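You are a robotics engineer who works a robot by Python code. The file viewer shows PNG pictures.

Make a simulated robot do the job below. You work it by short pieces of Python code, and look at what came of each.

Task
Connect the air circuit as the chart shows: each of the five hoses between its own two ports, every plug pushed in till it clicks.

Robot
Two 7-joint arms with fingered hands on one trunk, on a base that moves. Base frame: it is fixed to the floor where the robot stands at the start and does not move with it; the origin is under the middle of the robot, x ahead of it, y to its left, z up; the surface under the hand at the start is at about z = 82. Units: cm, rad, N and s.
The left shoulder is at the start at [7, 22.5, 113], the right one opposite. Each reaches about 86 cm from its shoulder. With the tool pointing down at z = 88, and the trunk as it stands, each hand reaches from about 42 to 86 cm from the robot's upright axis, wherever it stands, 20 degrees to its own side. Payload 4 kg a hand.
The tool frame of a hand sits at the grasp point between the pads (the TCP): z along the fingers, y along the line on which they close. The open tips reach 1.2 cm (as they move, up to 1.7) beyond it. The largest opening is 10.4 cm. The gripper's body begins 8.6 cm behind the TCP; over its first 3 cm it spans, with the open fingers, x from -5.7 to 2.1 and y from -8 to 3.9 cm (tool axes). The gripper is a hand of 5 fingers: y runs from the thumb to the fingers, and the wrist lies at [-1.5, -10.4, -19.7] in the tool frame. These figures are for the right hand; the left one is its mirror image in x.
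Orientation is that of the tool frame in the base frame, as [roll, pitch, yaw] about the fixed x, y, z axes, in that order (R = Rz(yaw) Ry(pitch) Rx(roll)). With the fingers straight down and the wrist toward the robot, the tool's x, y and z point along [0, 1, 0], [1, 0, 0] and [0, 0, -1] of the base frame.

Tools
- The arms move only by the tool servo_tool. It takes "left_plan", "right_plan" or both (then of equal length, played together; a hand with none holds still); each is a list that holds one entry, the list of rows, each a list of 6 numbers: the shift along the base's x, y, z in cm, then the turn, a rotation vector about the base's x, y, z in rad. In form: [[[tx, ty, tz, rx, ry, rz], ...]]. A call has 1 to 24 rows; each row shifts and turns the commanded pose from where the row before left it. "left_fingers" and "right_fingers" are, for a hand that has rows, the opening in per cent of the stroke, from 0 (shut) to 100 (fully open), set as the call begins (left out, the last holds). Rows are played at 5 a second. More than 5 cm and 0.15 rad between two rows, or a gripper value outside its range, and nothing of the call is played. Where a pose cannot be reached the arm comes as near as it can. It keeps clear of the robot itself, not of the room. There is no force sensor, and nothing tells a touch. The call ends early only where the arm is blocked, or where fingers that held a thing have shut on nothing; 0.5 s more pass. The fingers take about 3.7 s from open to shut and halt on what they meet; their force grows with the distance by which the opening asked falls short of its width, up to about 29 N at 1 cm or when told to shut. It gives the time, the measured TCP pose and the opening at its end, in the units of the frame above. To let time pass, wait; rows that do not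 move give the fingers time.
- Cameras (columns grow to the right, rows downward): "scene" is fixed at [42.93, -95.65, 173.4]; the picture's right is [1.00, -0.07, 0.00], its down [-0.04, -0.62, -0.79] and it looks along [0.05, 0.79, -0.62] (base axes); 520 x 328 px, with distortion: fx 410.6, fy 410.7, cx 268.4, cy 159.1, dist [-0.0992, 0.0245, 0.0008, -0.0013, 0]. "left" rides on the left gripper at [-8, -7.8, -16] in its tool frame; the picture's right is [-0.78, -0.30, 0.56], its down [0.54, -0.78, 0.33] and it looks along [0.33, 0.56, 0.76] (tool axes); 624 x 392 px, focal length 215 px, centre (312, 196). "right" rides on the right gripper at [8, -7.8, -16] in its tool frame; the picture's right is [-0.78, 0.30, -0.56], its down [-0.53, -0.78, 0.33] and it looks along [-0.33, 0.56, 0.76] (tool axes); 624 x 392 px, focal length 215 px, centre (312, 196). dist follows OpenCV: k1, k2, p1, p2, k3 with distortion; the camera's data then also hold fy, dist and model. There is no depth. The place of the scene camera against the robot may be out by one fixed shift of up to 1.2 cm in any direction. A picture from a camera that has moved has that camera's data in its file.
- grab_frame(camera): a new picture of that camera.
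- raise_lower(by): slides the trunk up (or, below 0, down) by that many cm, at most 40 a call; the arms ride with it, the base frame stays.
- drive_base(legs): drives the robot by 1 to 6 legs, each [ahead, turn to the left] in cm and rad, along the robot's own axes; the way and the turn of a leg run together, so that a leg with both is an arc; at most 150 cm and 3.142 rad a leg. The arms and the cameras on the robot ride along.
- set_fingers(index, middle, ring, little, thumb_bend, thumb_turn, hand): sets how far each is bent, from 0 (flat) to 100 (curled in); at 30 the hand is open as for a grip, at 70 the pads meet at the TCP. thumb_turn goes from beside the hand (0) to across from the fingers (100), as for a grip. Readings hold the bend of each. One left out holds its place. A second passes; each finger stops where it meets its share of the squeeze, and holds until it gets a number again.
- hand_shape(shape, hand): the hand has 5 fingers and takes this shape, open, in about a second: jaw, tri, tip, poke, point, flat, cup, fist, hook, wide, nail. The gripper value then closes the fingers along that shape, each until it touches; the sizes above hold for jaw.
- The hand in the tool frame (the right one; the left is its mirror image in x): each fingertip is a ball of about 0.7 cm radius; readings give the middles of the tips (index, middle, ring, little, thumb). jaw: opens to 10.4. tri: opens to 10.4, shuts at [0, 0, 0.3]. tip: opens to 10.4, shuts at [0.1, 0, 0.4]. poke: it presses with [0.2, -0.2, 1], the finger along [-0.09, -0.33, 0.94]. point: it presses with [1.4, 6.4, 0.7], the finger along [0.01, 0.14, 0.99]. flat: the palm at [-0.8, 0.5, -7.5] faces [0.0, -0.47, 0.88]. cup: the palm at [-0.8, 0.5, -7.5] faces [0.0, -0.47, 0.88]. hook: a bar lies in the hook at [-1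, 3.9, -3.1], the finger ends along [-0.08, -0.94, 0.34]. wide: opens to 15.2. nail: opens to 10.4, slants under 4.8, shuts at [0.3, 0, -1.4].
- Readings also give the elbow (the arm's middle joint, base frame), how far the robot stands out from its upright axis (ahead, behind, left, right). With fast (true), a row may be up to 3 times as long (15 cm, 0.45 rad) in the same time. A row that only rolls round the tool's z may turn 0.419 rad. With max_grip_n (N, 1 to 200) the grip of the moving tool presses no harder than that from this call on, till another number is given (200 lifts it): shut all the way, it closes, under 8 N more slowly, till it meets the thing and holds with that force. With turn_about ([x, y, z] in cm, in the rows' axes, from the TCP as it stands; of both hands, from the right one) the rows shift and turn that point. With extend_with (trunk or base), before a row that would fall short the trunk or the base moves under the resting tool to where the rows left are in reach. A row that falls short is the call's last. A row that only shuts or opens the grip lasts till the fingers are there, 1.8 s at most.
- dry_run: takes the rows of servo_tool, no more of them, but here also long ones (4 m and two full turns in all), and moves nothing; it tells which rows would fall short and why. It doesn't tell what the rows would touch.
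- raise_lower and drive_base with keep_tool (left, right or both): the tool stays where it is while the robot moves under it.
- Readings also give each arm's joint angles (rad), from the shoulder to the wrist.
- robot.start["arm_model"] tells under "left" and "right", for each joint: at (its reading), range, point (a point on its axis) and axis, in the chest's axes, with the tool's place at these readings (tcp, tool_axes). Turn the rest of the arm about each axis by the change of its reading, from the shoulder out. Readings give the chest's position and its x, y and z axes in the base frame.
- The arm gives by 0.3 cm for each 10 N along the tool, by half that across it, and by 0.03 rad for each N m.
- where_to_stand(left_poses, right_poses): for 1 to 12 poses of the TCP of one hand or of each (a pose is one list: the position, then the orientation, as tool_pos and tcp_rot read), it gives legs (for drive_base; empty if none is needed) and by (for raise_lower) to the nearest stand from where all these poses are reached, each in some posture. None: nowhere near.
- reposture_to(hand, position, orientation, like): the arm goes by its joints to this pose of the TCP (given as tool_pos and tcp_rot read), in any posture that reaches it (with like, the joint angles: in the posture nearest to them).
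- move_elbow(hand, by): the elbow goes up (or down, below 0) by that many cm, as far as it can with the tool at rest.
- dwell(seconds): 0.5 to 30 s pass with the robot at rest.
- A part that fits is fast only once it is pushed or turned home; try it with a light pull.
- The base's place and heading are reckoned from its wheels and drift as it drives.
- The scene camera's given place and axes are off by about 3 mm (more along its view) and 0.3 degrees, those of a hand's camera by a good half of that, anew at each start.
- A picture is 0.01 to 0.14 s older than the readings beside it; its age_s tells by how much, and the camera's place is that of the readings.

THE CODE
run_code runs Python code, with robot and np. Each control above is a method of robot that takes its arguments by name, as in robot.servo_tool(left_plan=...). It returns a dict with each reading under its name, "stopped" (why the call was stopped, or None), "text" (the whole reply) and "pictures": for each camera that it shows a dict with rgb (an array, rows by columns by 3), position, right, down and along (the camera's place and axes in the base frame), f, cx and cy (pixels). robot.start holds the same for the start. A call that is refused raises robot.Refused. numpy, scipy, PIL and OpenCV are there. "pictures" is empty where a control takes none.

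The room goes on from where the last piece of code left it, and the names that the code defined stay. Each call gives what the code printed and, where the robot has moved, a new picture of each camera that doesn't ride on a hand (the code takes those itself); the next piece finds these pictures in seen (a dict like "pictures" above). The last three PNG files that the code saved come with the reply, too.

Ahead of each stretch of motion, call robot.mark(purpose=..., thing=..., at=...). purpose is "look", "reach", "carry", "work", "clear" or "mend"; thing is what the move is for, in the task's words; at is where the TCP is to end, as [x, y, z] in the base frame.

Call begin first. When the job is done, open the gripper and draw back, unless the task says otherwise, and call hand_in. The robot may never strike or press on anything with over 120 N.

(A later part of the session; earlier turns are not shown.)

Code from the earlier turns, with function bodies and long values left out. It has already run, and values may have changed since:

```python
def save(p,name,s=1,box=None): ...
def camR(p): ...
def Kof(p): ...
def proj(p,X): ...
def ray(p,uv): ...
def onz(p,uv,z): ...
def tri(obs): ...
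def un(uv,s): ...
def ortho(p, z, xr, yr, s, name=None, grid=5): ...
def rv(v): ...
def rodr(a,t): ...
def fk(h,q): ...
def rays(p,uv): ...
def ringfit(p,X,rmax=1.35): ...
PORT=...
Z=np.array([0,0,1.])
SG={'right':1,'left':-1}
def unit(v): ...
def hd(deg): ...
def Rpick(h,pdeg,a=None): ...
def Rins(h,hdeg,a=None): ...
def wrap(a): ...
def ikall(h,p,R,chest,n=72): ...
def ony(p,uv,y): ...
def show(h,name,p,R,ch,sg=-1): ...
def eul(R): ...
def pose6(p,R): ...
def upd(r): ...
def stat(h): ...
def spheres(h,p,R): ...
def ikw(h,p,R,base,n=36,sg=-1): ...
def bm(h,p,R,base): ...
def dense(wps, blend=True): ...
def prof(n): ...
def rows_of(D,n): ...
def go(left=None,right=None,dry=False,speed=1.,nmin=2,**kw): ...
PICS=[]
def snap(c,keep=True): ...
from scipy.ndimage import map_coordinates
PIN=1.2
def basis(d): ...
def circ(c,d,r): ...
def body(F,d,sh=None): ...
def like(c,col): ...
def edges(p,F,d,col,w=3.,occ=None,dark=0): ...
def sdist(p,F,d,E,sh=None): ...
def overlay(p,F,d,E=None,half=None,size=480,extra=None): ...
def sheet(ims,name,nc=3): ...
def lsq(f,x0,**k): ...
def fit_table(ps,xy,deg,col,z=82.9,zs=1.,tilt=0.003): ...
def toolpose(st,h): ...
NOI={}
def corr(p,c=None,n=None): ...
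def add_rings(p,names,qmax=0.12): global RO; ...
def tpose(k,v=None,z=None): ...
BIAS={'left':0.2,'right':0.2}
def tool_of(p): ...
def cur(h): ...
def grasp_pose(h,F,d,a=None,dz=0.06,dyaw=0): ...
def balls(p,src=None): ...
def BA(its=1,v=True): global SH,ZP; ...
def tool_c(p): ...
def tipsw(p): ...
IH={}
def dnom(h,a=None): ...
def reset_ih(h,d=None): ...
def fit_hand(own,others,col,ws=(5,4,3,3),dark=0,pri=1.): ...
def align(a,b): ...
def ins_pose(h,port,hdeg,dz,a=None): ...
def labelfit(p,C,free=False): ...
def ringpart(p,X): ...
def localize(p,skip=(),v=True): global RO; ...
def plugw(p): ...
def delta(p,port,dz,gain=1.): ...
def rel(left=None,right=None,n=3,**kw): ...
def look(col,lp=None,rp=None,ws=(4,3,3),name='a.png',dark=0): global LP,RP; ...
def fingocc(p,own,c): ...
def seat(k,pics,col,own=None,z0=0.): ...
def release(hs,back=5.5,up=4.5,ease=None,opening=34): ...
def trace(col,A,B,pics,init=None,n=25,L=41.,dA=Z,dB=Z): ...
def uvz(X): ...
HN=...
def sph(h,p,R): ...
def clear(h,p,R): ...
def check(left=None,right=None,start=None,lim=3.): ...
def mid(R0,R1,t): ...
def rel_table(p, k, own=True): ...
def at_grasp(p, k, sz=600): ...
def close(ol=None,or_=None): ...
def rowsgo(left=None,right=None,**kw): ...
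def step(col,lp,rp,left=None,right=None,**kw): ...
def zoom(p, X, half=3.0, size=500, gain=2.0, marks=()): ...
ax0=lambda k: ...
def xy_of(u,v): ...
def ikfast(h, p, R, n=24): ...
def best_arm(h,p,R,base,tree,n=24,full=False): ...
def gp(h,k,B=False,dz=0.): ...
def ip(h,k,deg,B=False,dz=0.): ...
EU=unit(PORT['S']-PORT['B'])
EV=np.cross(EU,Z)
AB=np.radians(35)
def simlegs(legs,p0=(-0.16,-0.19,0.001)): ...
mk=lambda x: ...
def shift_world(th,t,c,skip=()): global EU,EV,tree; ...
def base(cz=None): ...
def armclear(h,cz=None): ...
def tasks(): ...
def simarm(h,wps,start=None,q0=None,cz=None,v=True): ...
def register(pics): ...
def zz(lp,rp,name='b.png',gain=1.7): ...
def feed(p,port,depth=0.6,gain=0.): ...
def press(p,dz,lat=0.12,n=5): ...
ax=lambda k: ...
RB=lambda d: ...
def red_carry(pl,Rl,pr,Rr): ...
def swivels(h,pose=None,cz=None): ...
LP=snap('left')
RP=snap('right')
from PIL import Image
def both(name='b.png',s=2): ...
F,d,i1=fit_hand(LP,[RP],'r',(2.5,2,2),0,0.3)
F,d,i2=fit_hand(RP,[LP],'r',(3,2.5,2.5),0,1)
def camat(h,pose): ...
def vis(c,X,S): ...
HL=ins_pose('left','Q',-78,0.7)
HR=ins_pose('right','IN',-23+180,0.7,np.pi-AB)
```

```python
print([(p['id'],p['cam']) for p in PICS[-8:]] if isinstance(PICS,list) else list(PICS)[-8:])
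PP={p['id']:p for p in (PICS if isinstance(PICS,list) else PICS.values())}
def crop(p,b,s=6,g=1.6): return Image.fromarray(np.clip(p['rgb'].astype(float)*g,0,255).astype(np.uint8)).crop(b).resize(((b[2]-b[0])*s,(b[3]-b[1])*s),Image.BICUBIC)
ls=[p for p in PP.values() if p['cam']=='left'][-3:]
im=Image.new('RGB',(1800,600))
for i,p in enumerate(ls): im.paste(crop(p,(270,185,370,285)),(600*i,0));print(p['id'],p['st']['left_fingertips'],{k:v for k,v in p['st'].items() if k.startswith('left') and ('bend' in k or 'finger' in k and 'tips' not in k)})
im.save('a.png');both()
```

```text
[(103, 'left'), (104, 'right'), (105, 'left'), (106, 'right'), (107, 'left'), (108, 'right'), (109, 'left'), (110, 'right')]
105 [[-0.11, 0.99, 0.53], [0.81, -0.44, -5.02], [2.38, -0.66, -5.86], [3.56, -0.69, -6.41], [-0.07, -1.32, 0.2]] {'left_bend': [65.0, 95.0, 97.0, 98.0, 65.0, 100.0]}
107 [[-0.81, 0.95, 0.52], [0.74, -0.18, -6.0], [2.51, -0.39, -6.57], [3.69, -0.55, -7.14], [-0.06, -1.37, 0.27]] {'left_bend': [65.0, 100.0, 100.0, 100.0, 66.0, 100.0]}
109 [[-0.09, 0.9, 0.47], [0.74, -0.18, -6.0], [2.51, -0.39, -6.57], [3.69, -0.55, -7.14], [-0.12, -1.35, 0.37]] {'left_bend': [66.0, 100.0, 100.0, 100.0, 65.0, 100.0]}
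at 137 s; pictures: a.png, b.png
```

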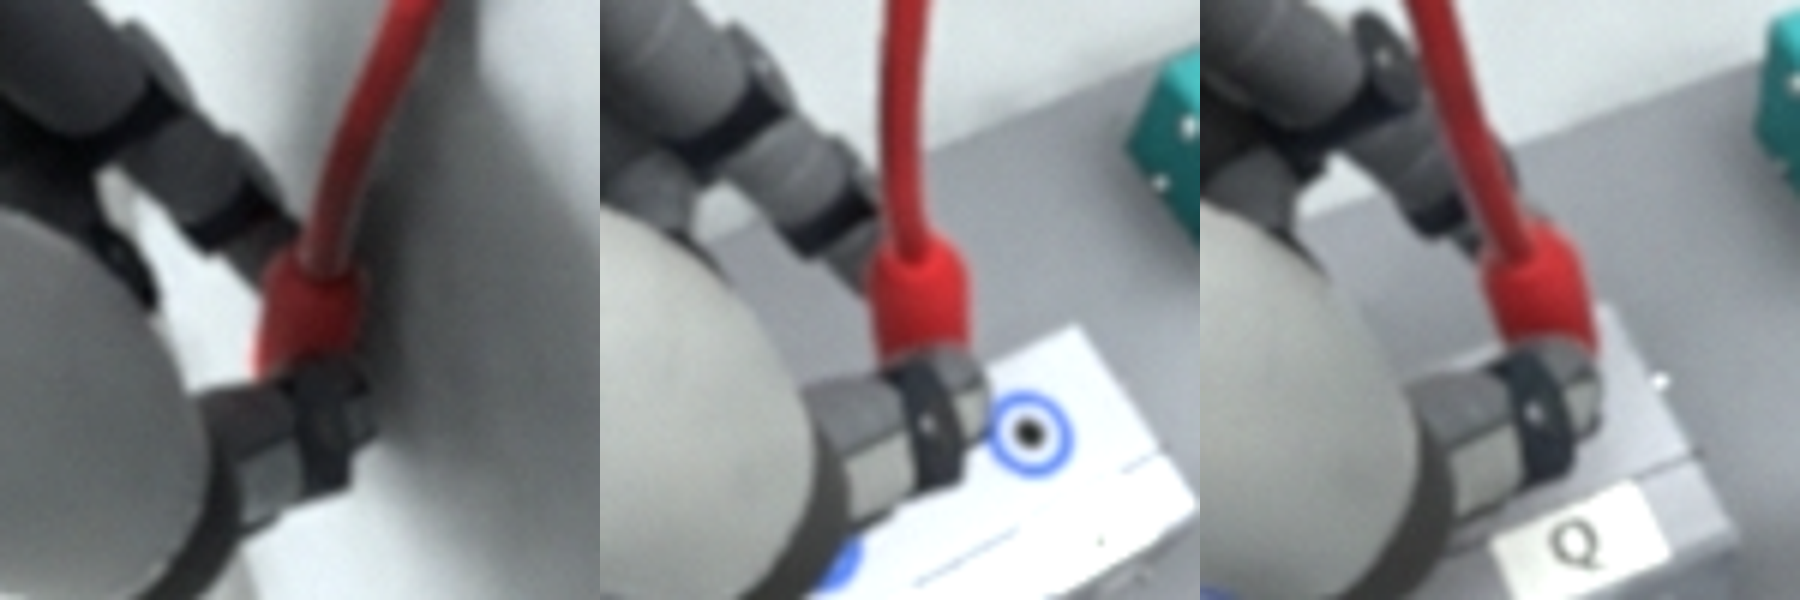

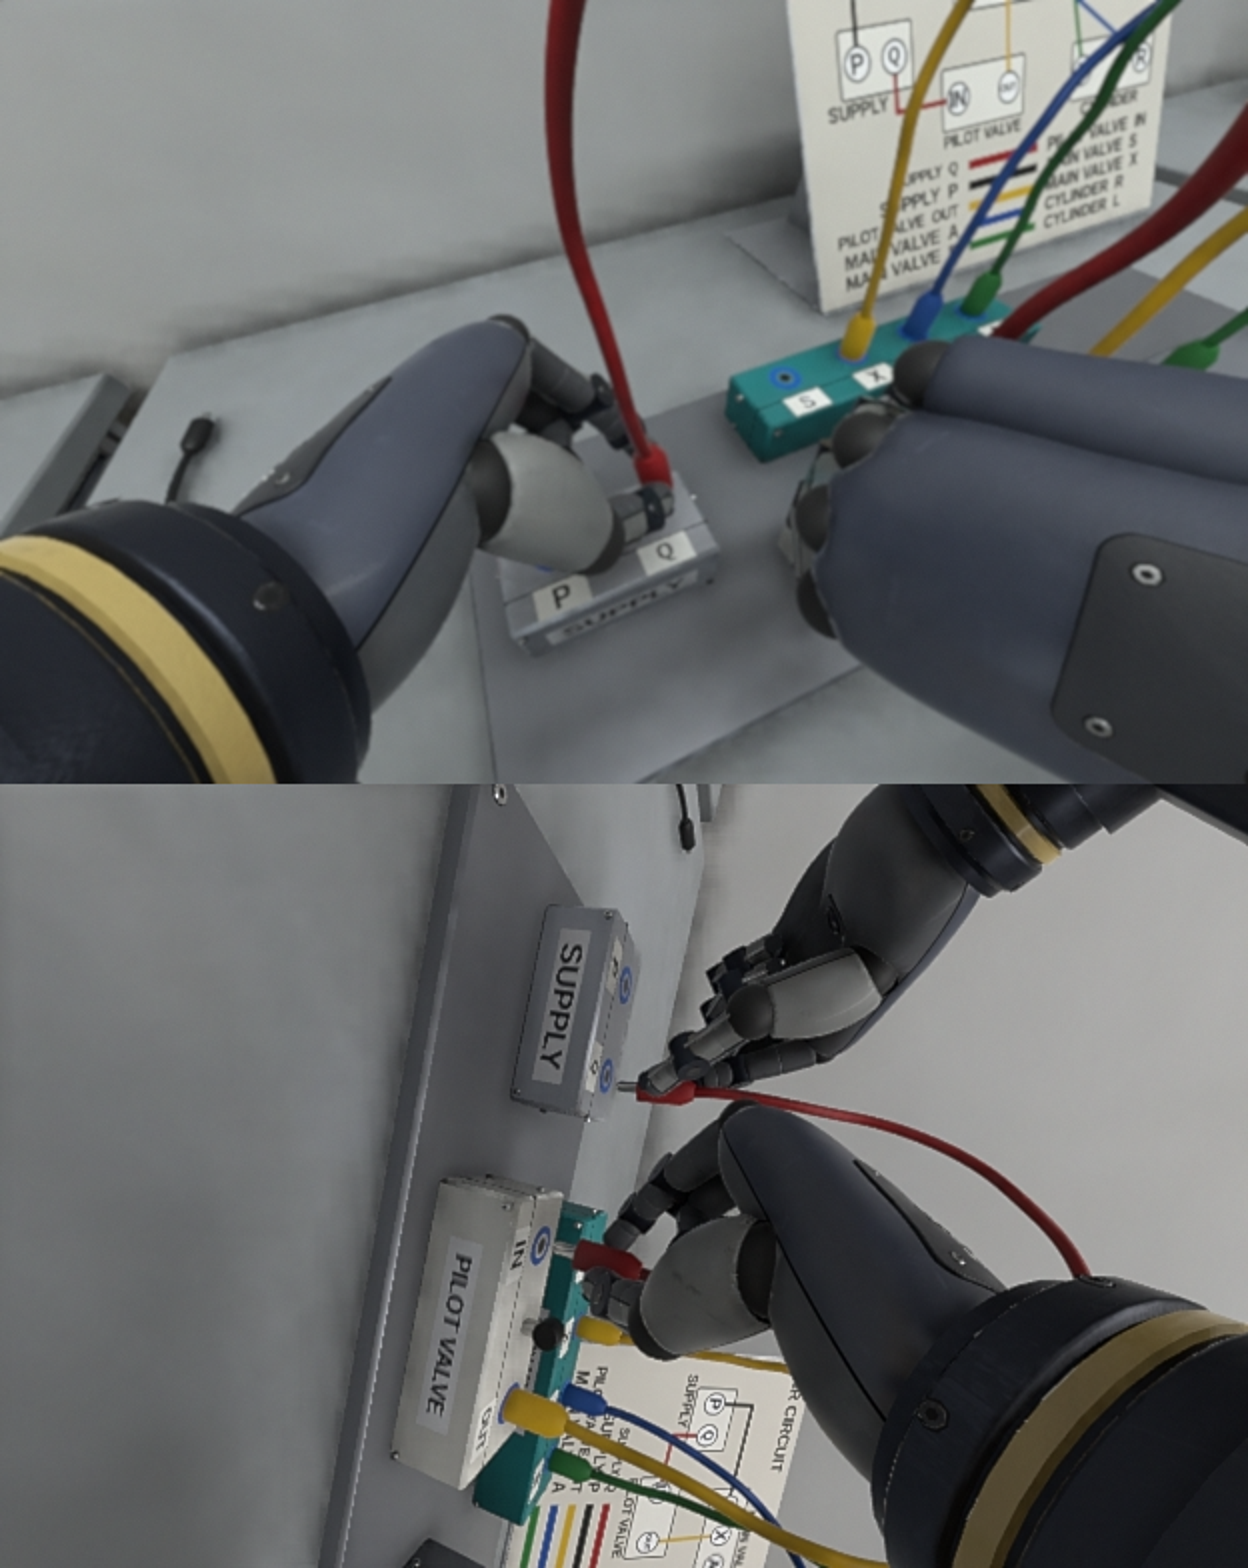

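```python
def ax2(k,zs=(0,.7,1.2,1.9,2.9,4.8)): return [[PORT[k],PORT[k]+5*Z]]+[[PORT[k]+z*Z-.15*e,PORT[k]+z*Z+.15*e] for z in zs for e in (EU,EV)]
sheet([zoom(LP,PORT['Q']+2.5*Z,3,size=600,gain=1.7,marks=ax2('Q')),zoom(RP,PORT['Q']+2.5*Z,3,size=600,gain=1.4,marks=ax2('Q')),zoom(RP,PORT['IN']+2.5*Z,3,size=600,gain=1.4,marks=ax2('IN'))],'a.png',3)
print(corr(LP)['position'],corr(RP)['position'],PORT['Q'],PORT['IN'])
```

```text
[ 34.44  39.27 106.9 ] [23.61 29.07 95.22] [44.76 38.67 87.29] [43.11 28.83 87.29]
at 137 s; pictures: a.png
```

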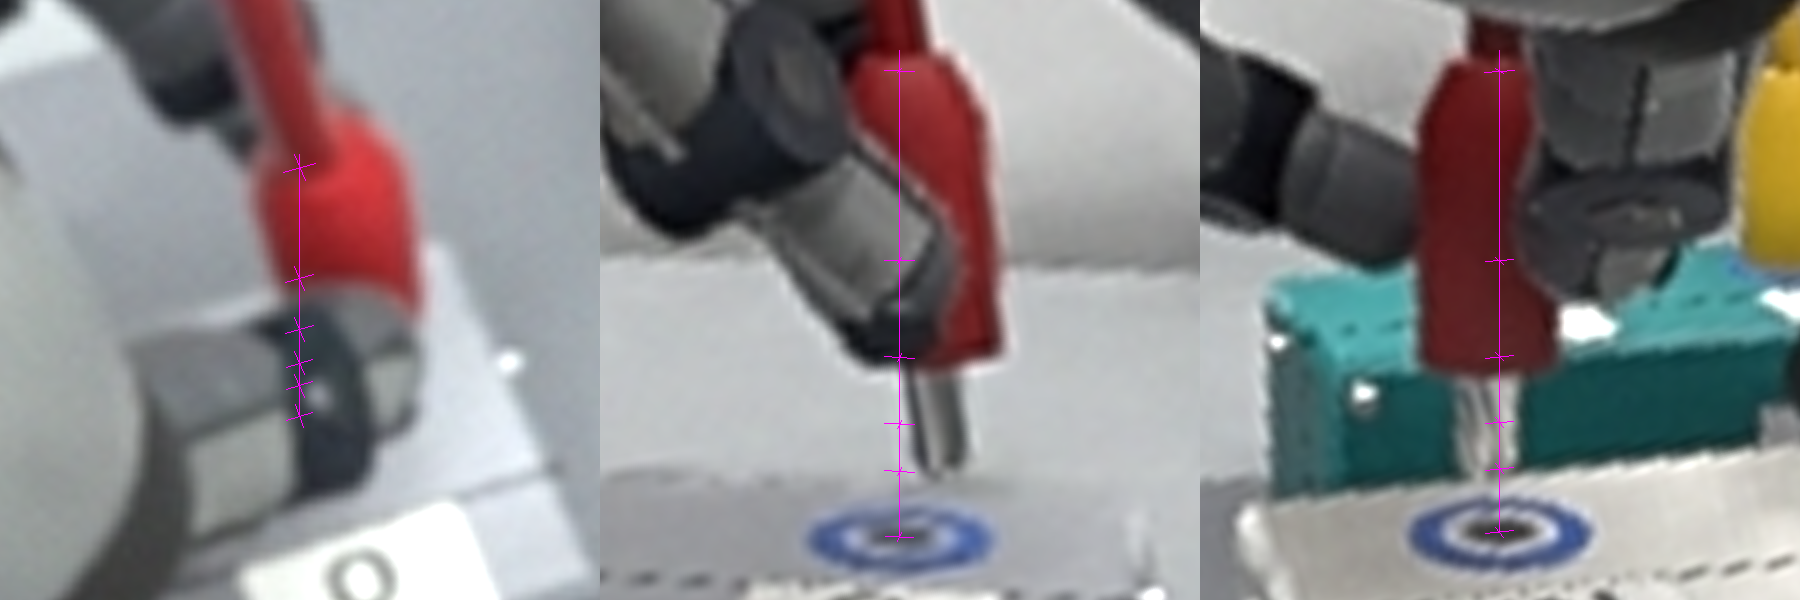

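```python
LP0,RP0=LP,RP
LP=localize(snap('left'),);RP=localize(snap('right'))
stat('left');stat('right')
sheet([zoom(LP,PORT['Q']+2.5*Z,3,size=600,gain=1.7,marks=ax2('Q')),zoom(RP,PORT['Q']+2.5*Z,3,size=600,gain=1.4,marks=ax2('Q')),zoom(RP,PORT['IN']+2.5*Z,3,size=600,gain=1.4,marks=ax2('IN'))],'a.png',3)
```

```text
111 left shift [ 0.08 -0.01  0.03] [-0.05 -0.63 -2.27] P:lab:0.55 Q:lab:0.15 S:ring:0.13 S:lab:0.04 X:lab:0.12
112 right shift [-0.01 -0.   -0.04] [-0.04  0.17 -0.04] IN:part21:0.01
left t 136.2 p [44.8  39.16 90.59] q [ 0.1   0.41 -1.02  1.79 -0.1  -0.57  1.22] el [  5.  66. 109.] w 0.58 idx [-0.09  0.9   0.47] th [-0.12 -1.35  0.37] chest [7.7, 30.05, 139.32]
right t 136.2 p [42.75 29.32 91.03] q [ 0.34  0.65 -1.71  2.04 -0.75 -1.54  0.67] el [ 38.  -1. 113.] w 1.46 idx [0.2  0.91 0.28] th [ 0.08 -1.34  0.18] chest [7.7, 30.05, 139.32]
at 140 s; pictures: a.png
```

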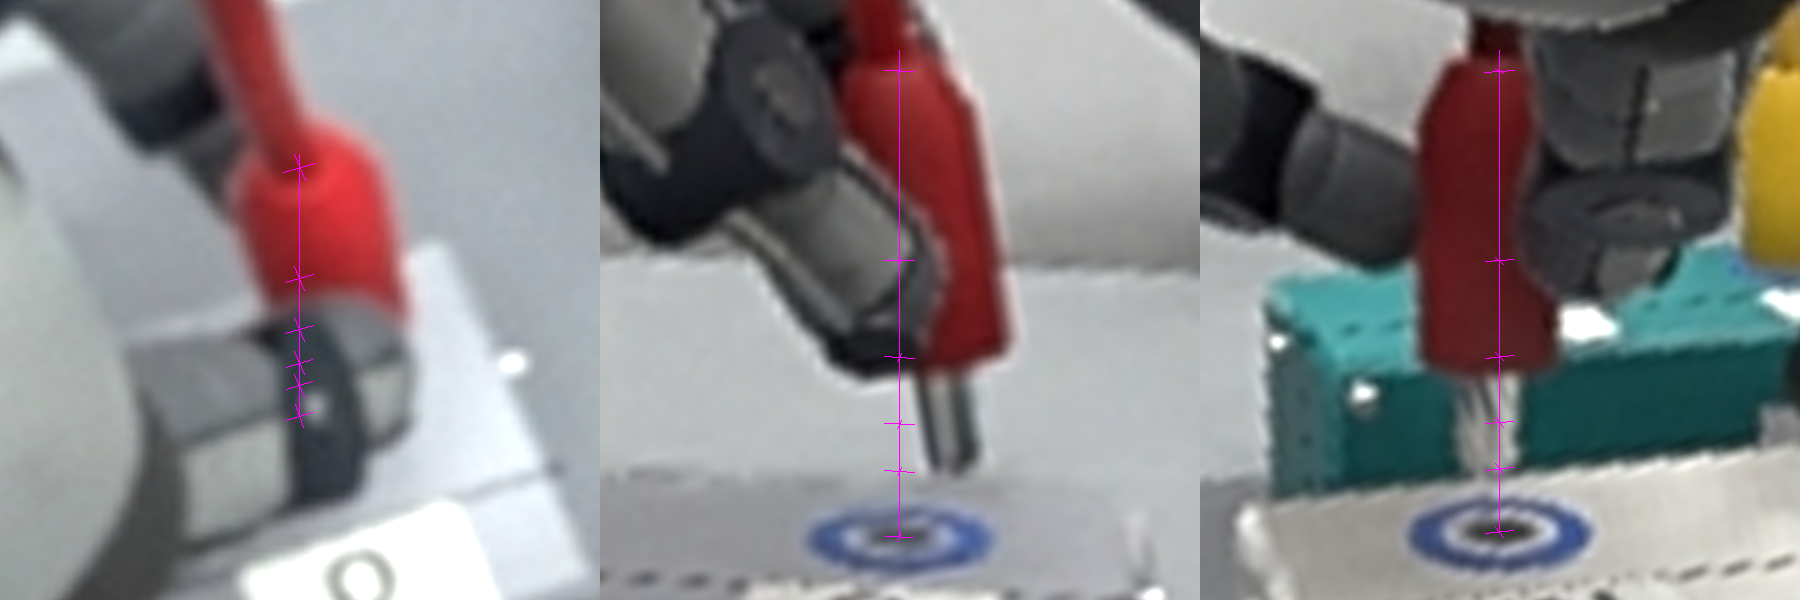

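```python
ims=[];LL=[];RR=[]
for i in range(3):
    l=snap('left');r=snap('right');NOI[l['id']]=NOI[LP['id']];NOI[r['id']]=NOI[RP['id']];LL.append(l);RR.append(r)
sheet([zoom(p,PORT['Q']+2.5*Z,3,size=500,gain=1.6,marks=ax2('Q')) for p in LL+RR],'a.png',3)
print([p['position'] for p in LL])
```

```text
[array([ 34.12,  39.31, 106.92]), array([ 34.12,  39.31, 106.92]), array([ 34.12,  39.31, 106.92])]
at 141 s; pictures: a.png
```

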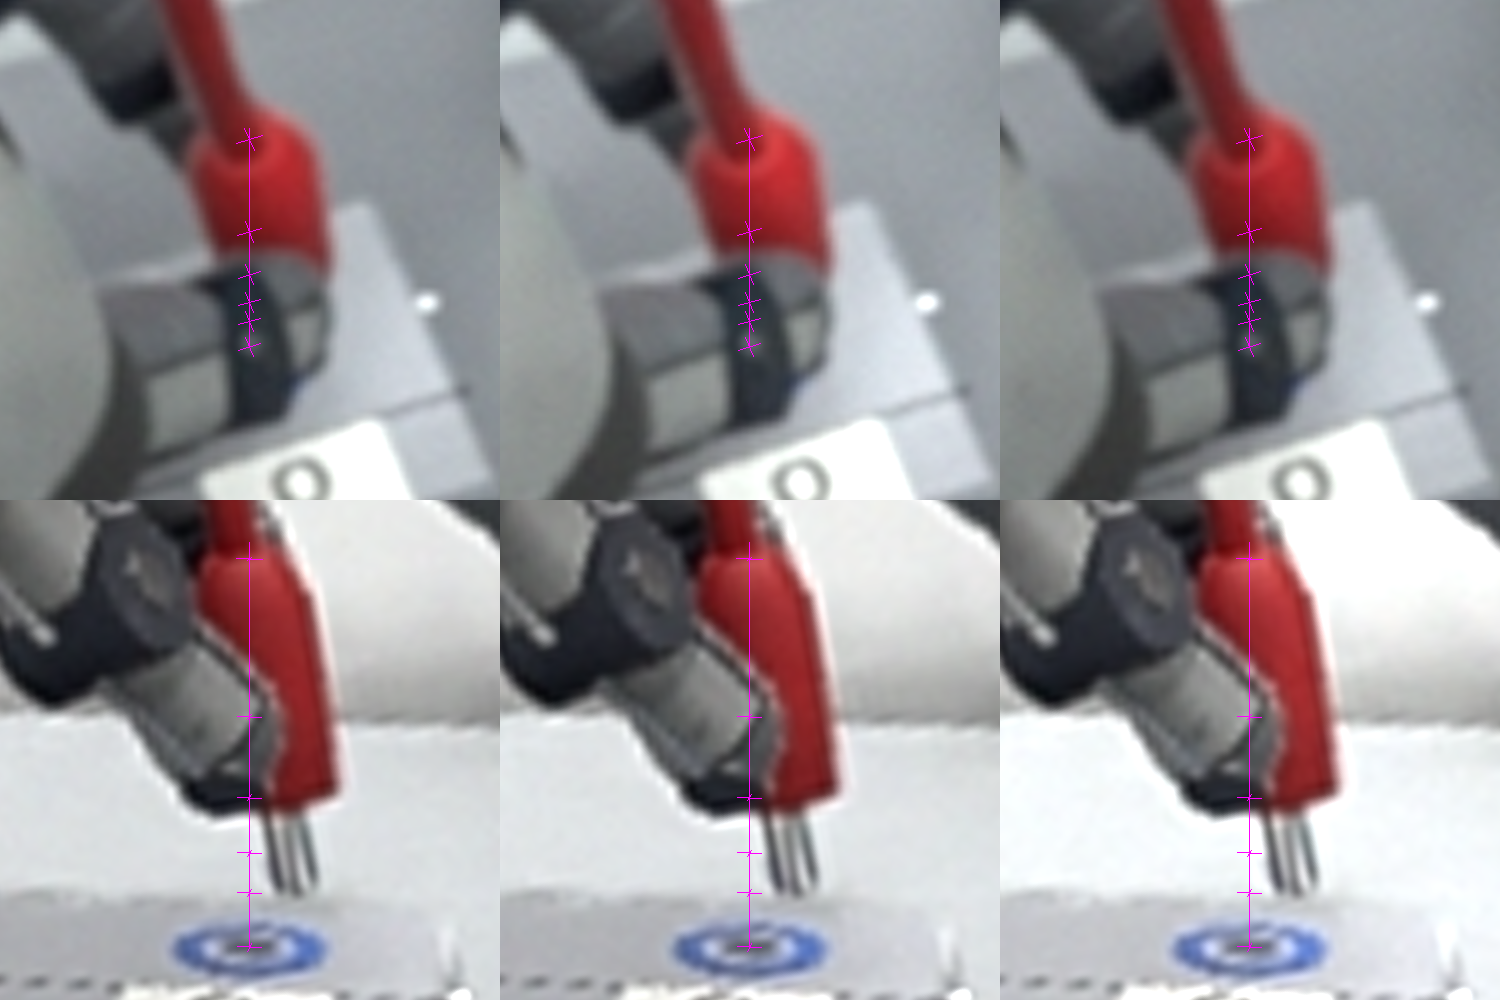

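```python
LP,RP=LL[-1],RR[-1]
def unz(p,X,xy,half=3,size=500):
    q=corr(p);X=np.array(X,float);a=unit(X-q['position']);r=unit(np.cross(a,Z));dn=np.cross(a,r);g=np.atleast_2d(xy)/(size-1)*2*half-half
    return proj(q,X+g[:,:1]*r+g[:,1:]*dn)
def pinedges(p,F,d,r=0.3,w=1.75):
    img=p['rgb'].astype(float);out=[];v=unit(F-p['position']);s=unit(np.cross(d,v))
    for t in np.arange(.35,.96,.1):
        e=[]
        for sg in (1,-1):
            c=proj(p,F+t*d)[0];x=proj(p,F+t*d+sg*r*s)[0];n=unit(x-c);o=np.arange(-w,w+.01,.125);X=x+o[:,None]*n
            L=map_coordinates(img.mean(2),[X[:,1],X[:,0]],order=3);g=np.abs(np.gradient(L));j=g.argmax()
            if 1<j<len(o)-2 and g[j]>1.5: e.append(X[j])
        if len(e)==2: out.append(np.r_[(e[0]+e[1])/2,np.linalg.norm(e[0]-e[1])/np.linalg.norm(x-c)*r])
    return np.array(out).reshape(-1,3)
def ldist(p,F,d,U):
    a,b=proj(p,[F-2*d,F+PIN*d]);t=unit(b-a);return (U[:,:2]-a)@np.array([t[1],-t[0]])
def fit2(own,others,col,pts=(),init=None,pin=(),ws=(3,2,2),dark=0,pri=0.,thr=0.6):
    # pts: (picture index, distance along axis from face, uv, sigma px)
    h=own['cam'];t,R=tool_c(own);F0_,d0=init or plugw(own);a,b=basis(d0);ti,tt=tipsw(own);m=(ti+tt)/2
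    par=lambda x:(F0_+x[:3],unit(d0+x[3]*a+x[4]*b));ps=[corr(p) for p in [own]+others];x=np.zeros(5)
    Es=[np.zeros((0,4))]*len(ps);Ps={}
    def f(x):
        F,d=par(x);r=[(sdist(p,F,d,E)-BIAS[p['cam']])/.7 for p,E in zip(ps,Es)]
        r+=[(proj(ps[i],F+s*d)[0]-uv)/sg for i,s,uv,sg in pts]+[ldist(ps[i],F,d,U)/.5 for i,U in Ps.items()]
        return np.r_[np.concatenate(r),np.cross(m-F,d)/0.15*pri,x[:3]/1.,x[3:]/.3]
    if pts: x=lsq(f,x).x
    for w in ws:
        Es=[edges(p,*par(x),col,w,None,dark) for p in ps];Es=[E[np.abs(sdist(p,*par(x),E))<w*thr/1.5] for p,E in zip(ps,Es)]
        Ps={i:pinedges(ps[i],*par(x)) for i in pin};Ps={i:U[np.abs(U[:,2]-.6)<.1] for i,U in Ps.items()}
        s=lsq(f,x,loss='cauchy',f_scale=.7);x=s.x
    F,d=par(x);IH[h]=(R.T@(F-t),R.T@d);dt=IH[h][1]
    C=np.linalg.inv(s.jac.T@s.jac);G=np.c_[np.eye(3),PIN*a,PIN*b]
    print(h,'d',d.round(3).tolist(),'| tool F',IH[h][0],'tip',IH[h][0]+PIN*dt,'a %.1f side %.1f'%(np.degrees(np.arctan2(dt[2],-SG[h]*dt[0])),np.degrees(np.arcsin(dt[1]))),'sd tip',np.sqrt(np.diag(G@C@G.T)),[(len(E),round(float(sdist(p,F,d,E).mean()),2),round(float(sdist(p,F,d,E).std()),2)) for p,E in zip(ps,Es) if len(E)],{i:(len(U),ldist(ps[i],F,d,U).mean().round(2)) for i,U in Ps.items() if len(U)})
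    k=min(PORT,key=lambda k:np.linalg.norm(PORT[k]-F));print('   >>',k,'tip off',F+PIN*d-PORT[k],'face off',F-PORT[k],'lean %.1f'%np.degrees(np.arccos(-d[2])))
    return F,d,[overlay(p,F,d,np.r_[E[:,:2],Ps.get(i,np.zeros((0,2)))[:,:2]],extra=[circ(v,Z,.33) for v in PORT.values() if np.linalg.norm(v-F)<4],size=600) for i,(p,E) in enumerate(zip(ps,Es))]
X=PORT['Q']+2.5*Z
pts=[(0,-2.9,unz(LP,X,[243,133])[0],.7),(1,-2.9,unz(RP,X,[235,55])[0],.7),(1,PIN,unz(RP,X,[297,398])[0],.5)]
F,d,i1=fit2(LP,[RP],'r',pts,init=(PORT['Q']+[0,-.4,1.85],unit(np.array([0,-.17,-1.]))),pin=[1])
F,d,i2=fit2(RP,[],'r',init=(PORT['IN']+[0,0.1,1.95],-Z),pin=[0])
sheet(i1+i2,'a.png',3)
```

```text
left d [0.059, -0.143, -0.988] | tool F [ 0.09 -0.3   1.58] tip [ 0.59 -0.45  2.66] a 65.0 side -7.0 sd tip [0.1  0.04 0.03] [(38, -0.1, 0.16), (45, 0.04, 0.2)] {1: (7, np.float64(0.05))}
   >> Q tip off [ 0.25 -0.5   0.73] face off [ 0.18 -0.33  1.91] lean 8.9
right d [-0.041, -0.039, -0.998] | tool F [0.73 0.04 2.14] tip [1.68 0.01 2.89] a 141.8 side -1.5 sd tip [0.42 0.02 0.07] [(63, 0.12, 0.22)] {0: (5, np.float64(-0.11))}
   >> IN tip off [ 0.66 -0.03  0.57] face off [0.71 0.01 1.77] lean 3.3
at 141 s; pictures: a.png
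```

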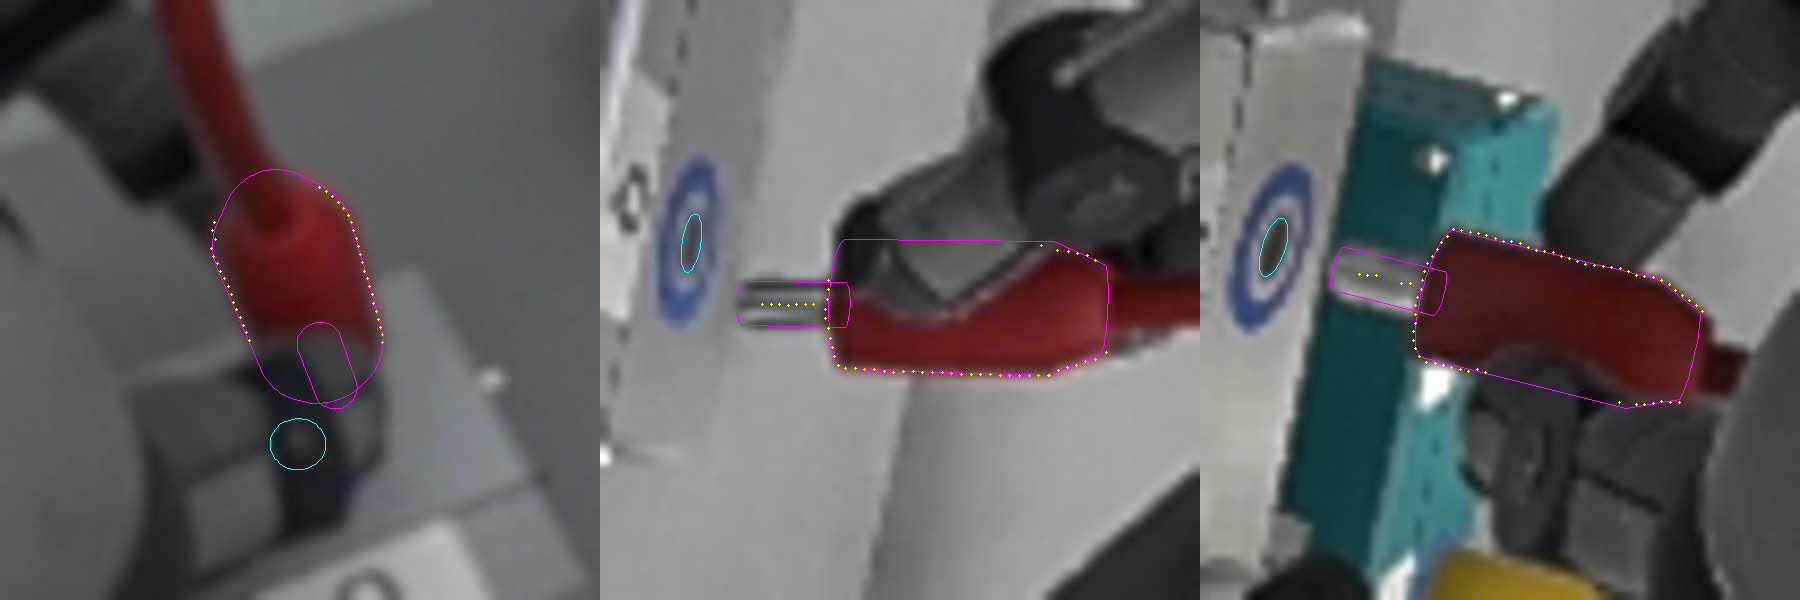

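```python
IH['right']=(np.array([1.03,-0.18,1.47]),unit(np.array([1.95,-0.15,2.23])-np.array([1.03,-0.18,1.47])))
x=delta(LP,'Q',0.3,0.8);print(x)
p,R=cur('left');check([(p+x[:3],rv(x[3:])@R)],None,lim=4);check([(p+x[:3]-1.5*Z,rv(x[3:])@R)],None,lim=4)
rel(x,None,4)
def lookL(col='r',k='Q',skip=(),**kw):
    global LP,RP
    LP=localize(snap('left'),skip);RP=localize(snap('right'))
    F,d,i1=fit2(LP,[RP],col,pin=[1],**kw)
    sheet(i1+[zoom(RP,PORT[k]+2.2*Z,3,size=600,gain=1.4,marks=ax(k))],'a.png',3)
lookL(ws=(5,4,3,2,2))
```

```text
[-0.13  0.2  -0.33  0.11  0.05  0.  ]
clear: left box 1.5 ttip @1.00; both hands 2.9 tip2/ipip @0.00
clear: left box -0.0 ttip @1.00; both hands 2.9 tip2/ipip @0.00
left t 142.2 p [44.55 39.35 90.21] q [ 0.12  0.39 -1.04  1.82 -0.13 -0.73  1.17] el [  5.  65. 109.] w 0.56 idx [-0.21  0.97  0.46] th [-0.02 -1.29  0.35] chest [7.71, 30.04, 139.32]
119 left shift [ 0.04  0.   -0.  ] [-0.09  0.07 -0.07] Q:lab:0.02 S:ring:0.06 S:lab:0.04
120 right shift [-0.02 -0.   -0.04] [-0.04  0.19 -0.04] IN:part22:0.01
left d [0.058, -0.008, -0.998] | tool F [ 0.09 -0.34  1.53] tip [ 0.61 -0.42  2.61] a 64.4 side -4.2 sd tip [0.11 0.04 0.04] [(35, -0.11, 0.13), (44, 0.01, 0.21)] {1: (7, np.float64(0.05))}
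   >> Q tip off [-0.15  0.04  0.28] face off [-0.22  0.05  1.48] lean 3.3
at 143 s; pictures: scene, a.png
```

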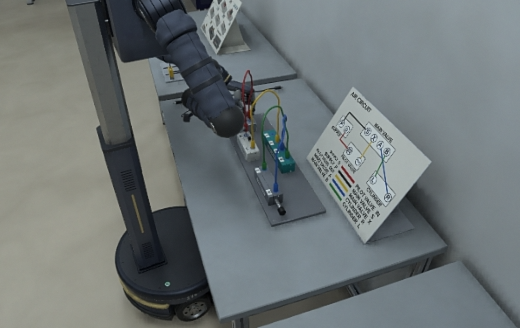

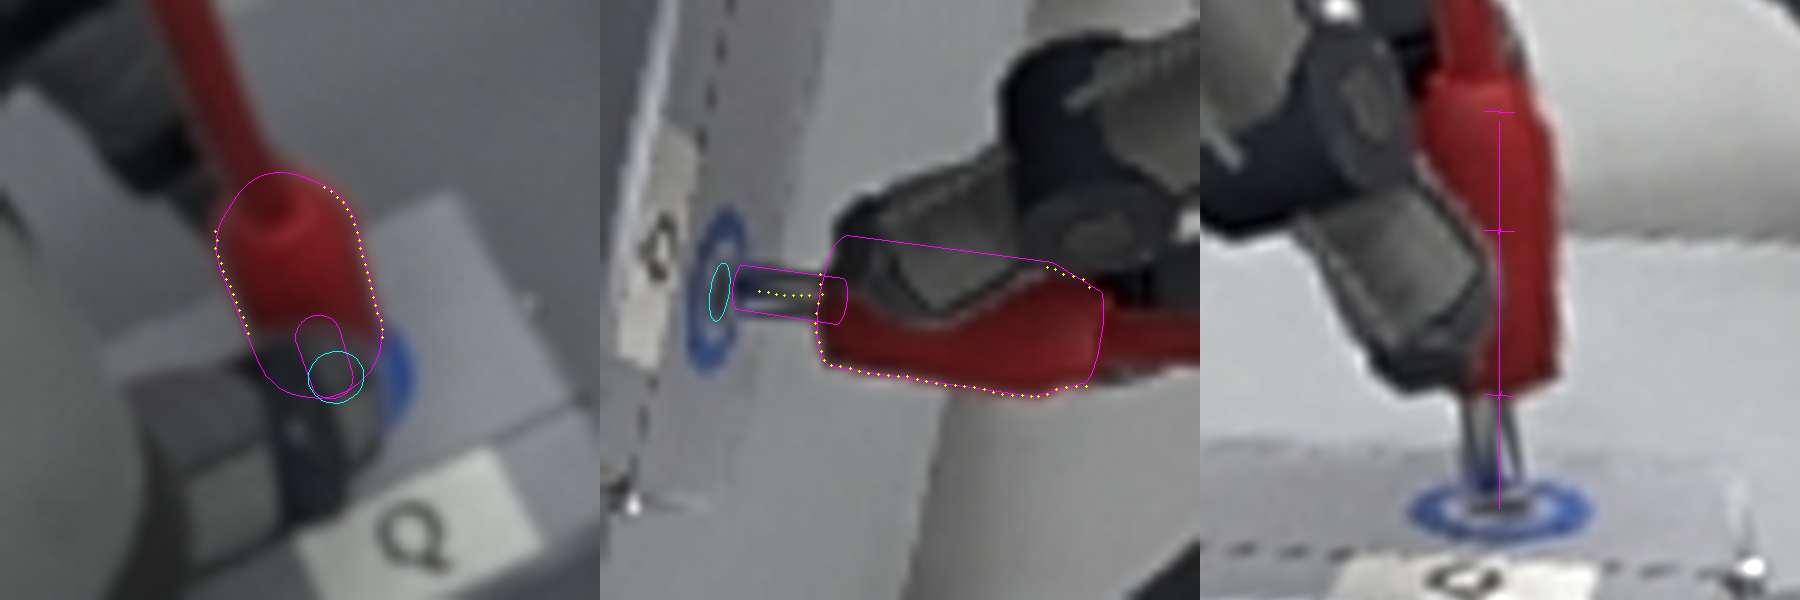

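```python
robot.mark(purpose='work',thing='red plug, push into supply Q',at=[float(x) for x in cur('left')[0]-1.5*Z])
def stepL(rows,col='r',k='Q',**kw):
    t0=tool_c(LP)[0];rowsgo(rows,None);lookL(col,k,**kw);print('cmd',np.sum([x[:3] for x in rows],axis=0),'moved',tool_c(LP)[0]-t0)
stepL(feed(LP,'Q',.55,0.),ws=(5,4,3,2,2))
```

```text
left t 144.5 p [44.72 39.48 89.59] q [ 0.12  0.38 -1.04  1.79 -0.13 -0.71  1.17] el [  6.  65. 108.] w 0.56 idx [-0.27  1.    0.57] th [ 0.01 -1.23  0.37] chest [7.67, 30.05, 139.32]
121 left shift [-0.04 -0.13 -0.04] [ 0.28 -0.86 -0.85] Q:lab:0.09 S:ring:0.12 S:lab:0.04
122 right shift [-0.02  0.   -0.04] [-0.06  0.17 -0.04] IN:part23:0.01
left d [0.025, -0.036, -0.999] | tool F [ 0.13 -0.23  1.58] tip [ 0.62 -0.37  2.67] a 65.5 side -6.5 sd tip [0.09 0.04 0.04] [(42, -0.1, 0.21), (43, 0.06, 0.23)] {1: (6, np.float64(-0.01))}
   >> Q tip off [ 0.03  0.02 -0.43] face off [0.   0.06 0.77] lean 2.5
cmd [ 0.15 -0.04 -0.83] moved [ 0.11 -0.01 -0.66]
at 145 s; pictures: scene, a.png
```

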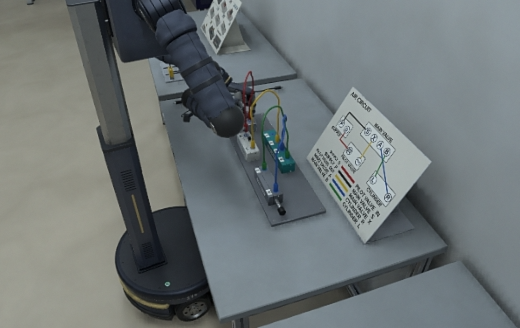

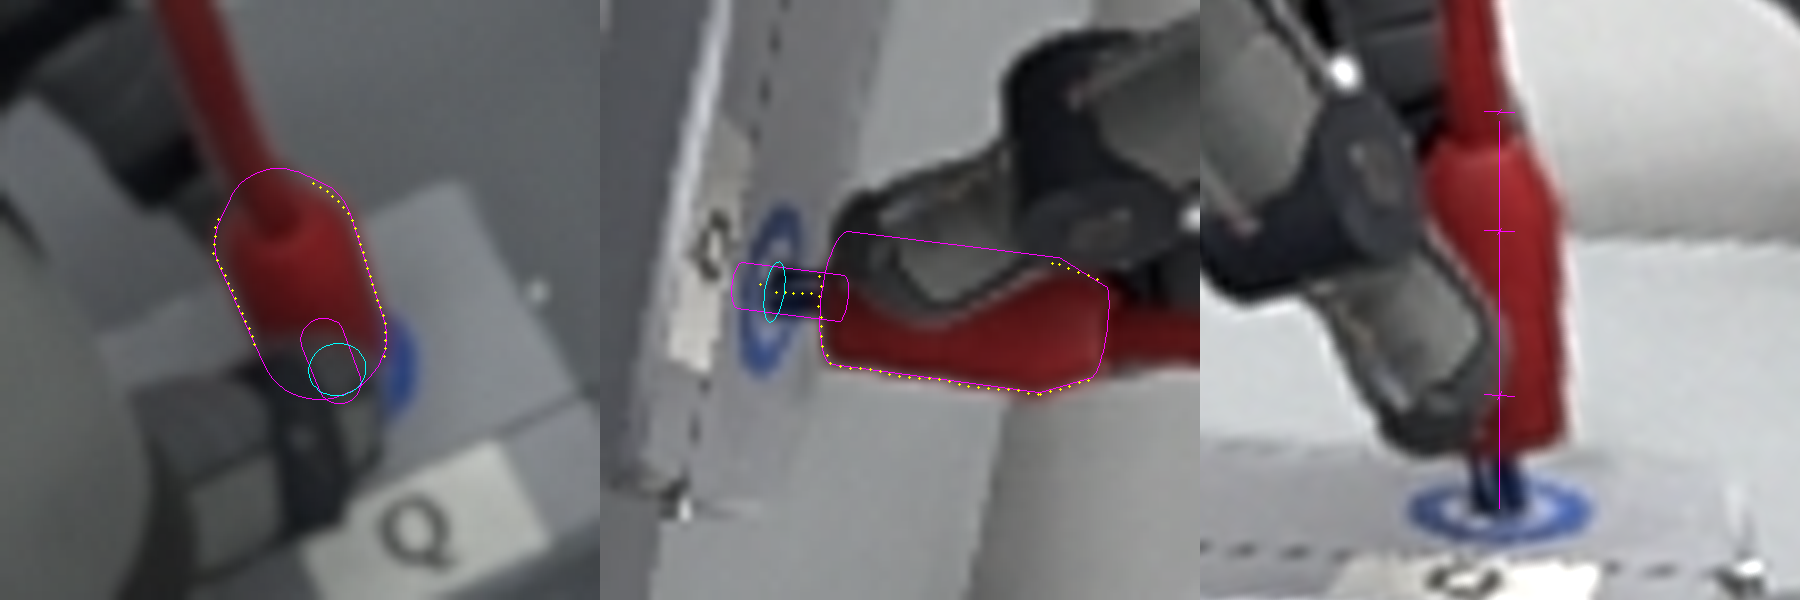

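```python
def lookL(col='r',k='Q',skip=(),pin=[1],**kw):
    global LP,RP
    LP=localize(snap('left'),skip);RP=localize(snap('right'))
    F,d,i1=fit2(LP,[RP],col,pin=pin,**kw)
    sheet(i1+[zoom(RP,PORT[k]+2.2*Z,3,size=600,gain=1.4,marks=ax(k))],'a.png',3)
stepL(press(LP,1.3),ws=(5,4,3,2,2),pin=[])
```

```text
left t 146.6 p [44.7  39.38 88.67] q [ 0.12  0.38 -1.06  1.76 -0.16 -0.67  1.21] el [  6.  66. 109.] w 0.38 idx [-0.07  1.02  0.49] th [-0.1  -1.25  0.2 ] chest [7.56, 30.05, 139.53]
123 left shift [ 0.02 -0.07 -0.02] [ 0.07 -0.54 -0.71] Q:lab:0.09 S:ring:0.12
124 right shift [0.01 0.11 0.04] [-0.37 -0.32 -0.02] IN:part21:0.03
left d [-0.263, -0.106, -0.959] | tool F [ 0.03 -0.76  1.51] tip [ 0.48 -1.25  2.51] a 66.4 side -23.8 sd tip [0.32 0.11 0.05] [(38, 0.05, 0.21), (35, 0.02, 0.2)] {}
   >> Q tip off [-0.8  -0.23 -1.23] face off [-0.49 -0.11 -0.08] lean 16.5
cmd [-0.11  0.06 -1.3 ] moved [ 0.03 -0.01 -0.9 ]
at 147 s; pictures: scene, a.png
```

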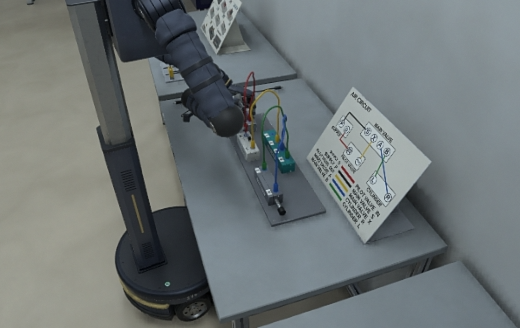

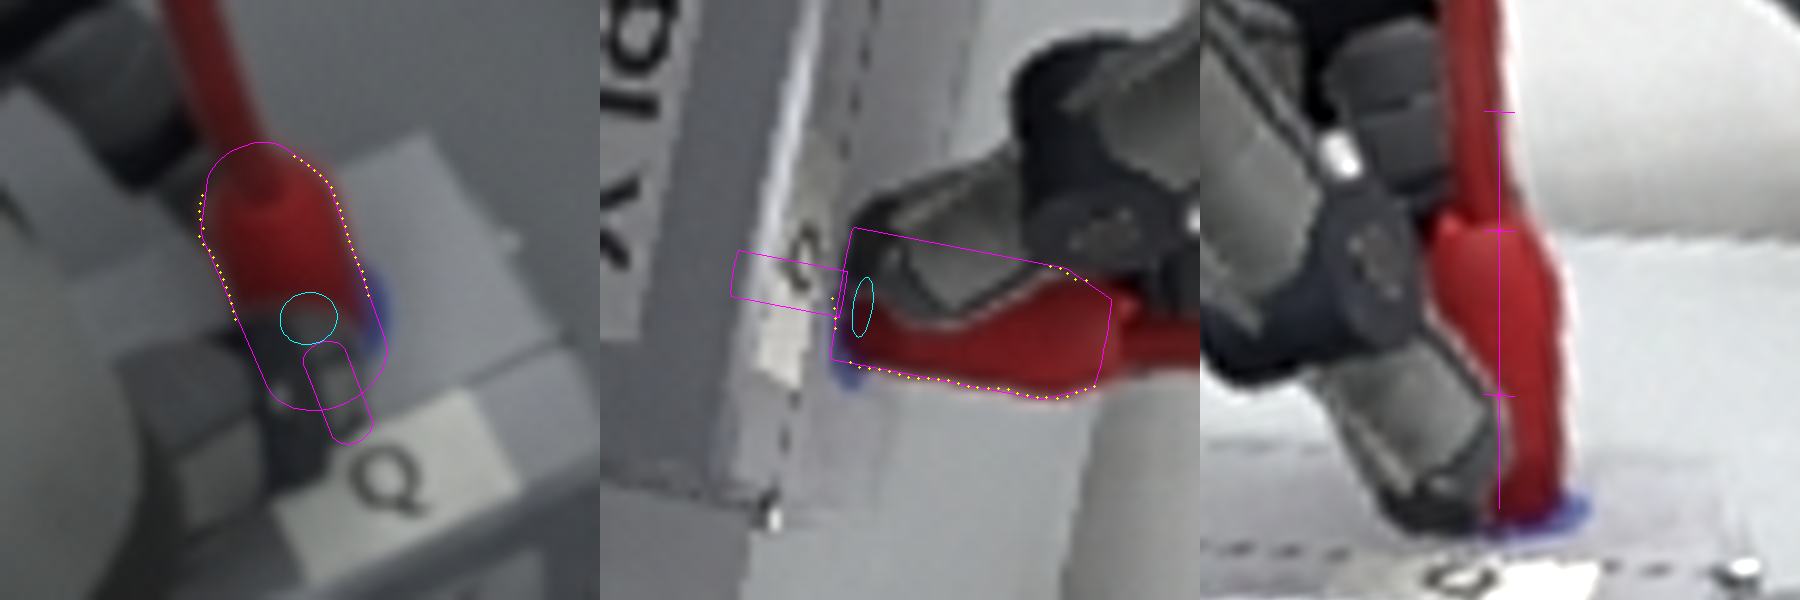

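```python
def inport(ps,k,col,z0=0.,ws=(3,2,2),dark=0,thr=.6,own=None):
    qs=[corr(p) for p in ps];par=lambda x:(PORT[k]+[x[3],x[4],x[0]],unit(np.array([x[1],x[2],-1.])));x=np.array([z0,0,0,0,0.])
    for w in ws:
        Es=[edges(p,*par(x),col,w,None,dark) for p in qs];Es=[E[np.abs(sdist(p,*par(x),E))<w*thr/1.5] for p,E in zip(qs,Es)]
        s=lsq(lambda x:np.r_[np.concatenate([(sdist(p,*par(x),E)-BIAS[p['cam']])/.7 for p,E in zip(qs,Es)]),(x[0]-z0)/1.,x[1:3]/.08,x[3:]/.04],x,loss='soft_l1',f_scale=.7);x=s.x
    F,d=par(x);print(k,col,'face z %.2f +- %.2f'%(x[0],np.sqrt(np.linalg.inv(s.jac.T@s.jac)[0,0])),'tilt',np.degrees(x[1:3]).round(1),'xy',x[3:].round(2),[len(E) for E in Es])
    if own is not None: t,R=tool_c(own);IH[own['cam']]=(R.T@(F-t),R.T@d)
    return [overlay(p,F,d,E,size=500) for p,E in zip(qs,Es)]
i0=inport([LP,RP],'Q','r',own=LP);z0=zoom(RP,PORT['Q']+1.8*Z,2.5,size=500,gain=1.4,marks=ax('Q'))
t0=tool_c(LP)[0];rowsgo(press(LP,-0.95,n=3),None);LP=localize(snap('left'));RP=localize(snap('right'));print('moved',tool_c(LP)[0]-t0)
i1=inport([LP,RP],'Q','r',own=LP);sheet(i0+[z0]+i1+[zoom(RP,PORT['Q']+1.8*Z,2.5,size=500,gain=1.4,marks=ax('Q'))],'a.png',3)
```

```text
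Q r face z -0.08 +- 0.04 tilt [-1.3 -1.9] xy [-0.02  0.04] [38, 35]
left t 148.3 p [44.85 39.17 88.85] q [ 0.13  0.38 -1.06  1.77 -0.15 -0.69  1.2 ] el [  6.  65. 108.] w 0.35 idx [-0.07  1.02  0.49] th [ 0.06 -1.29  0.28] chest [7.71, 30.07, 139.53]
125 left shift [-0.03  0.04 -0.05] [ 0.34  0.21 -0.11] S:ring:0.06 S:lab:0.03
126 right shift [-0.   -0.02 -0.01] [0.07 0.07 0.  ] IN:part25:0.01
moved [ 0.1  -0.09  0.15]
Q r face z -0.05 +- 0.03 tilt [1.2 0.5] xy [-0.02  0.02] [37, 41]
at 149 s; pictures: scene, a.png
```

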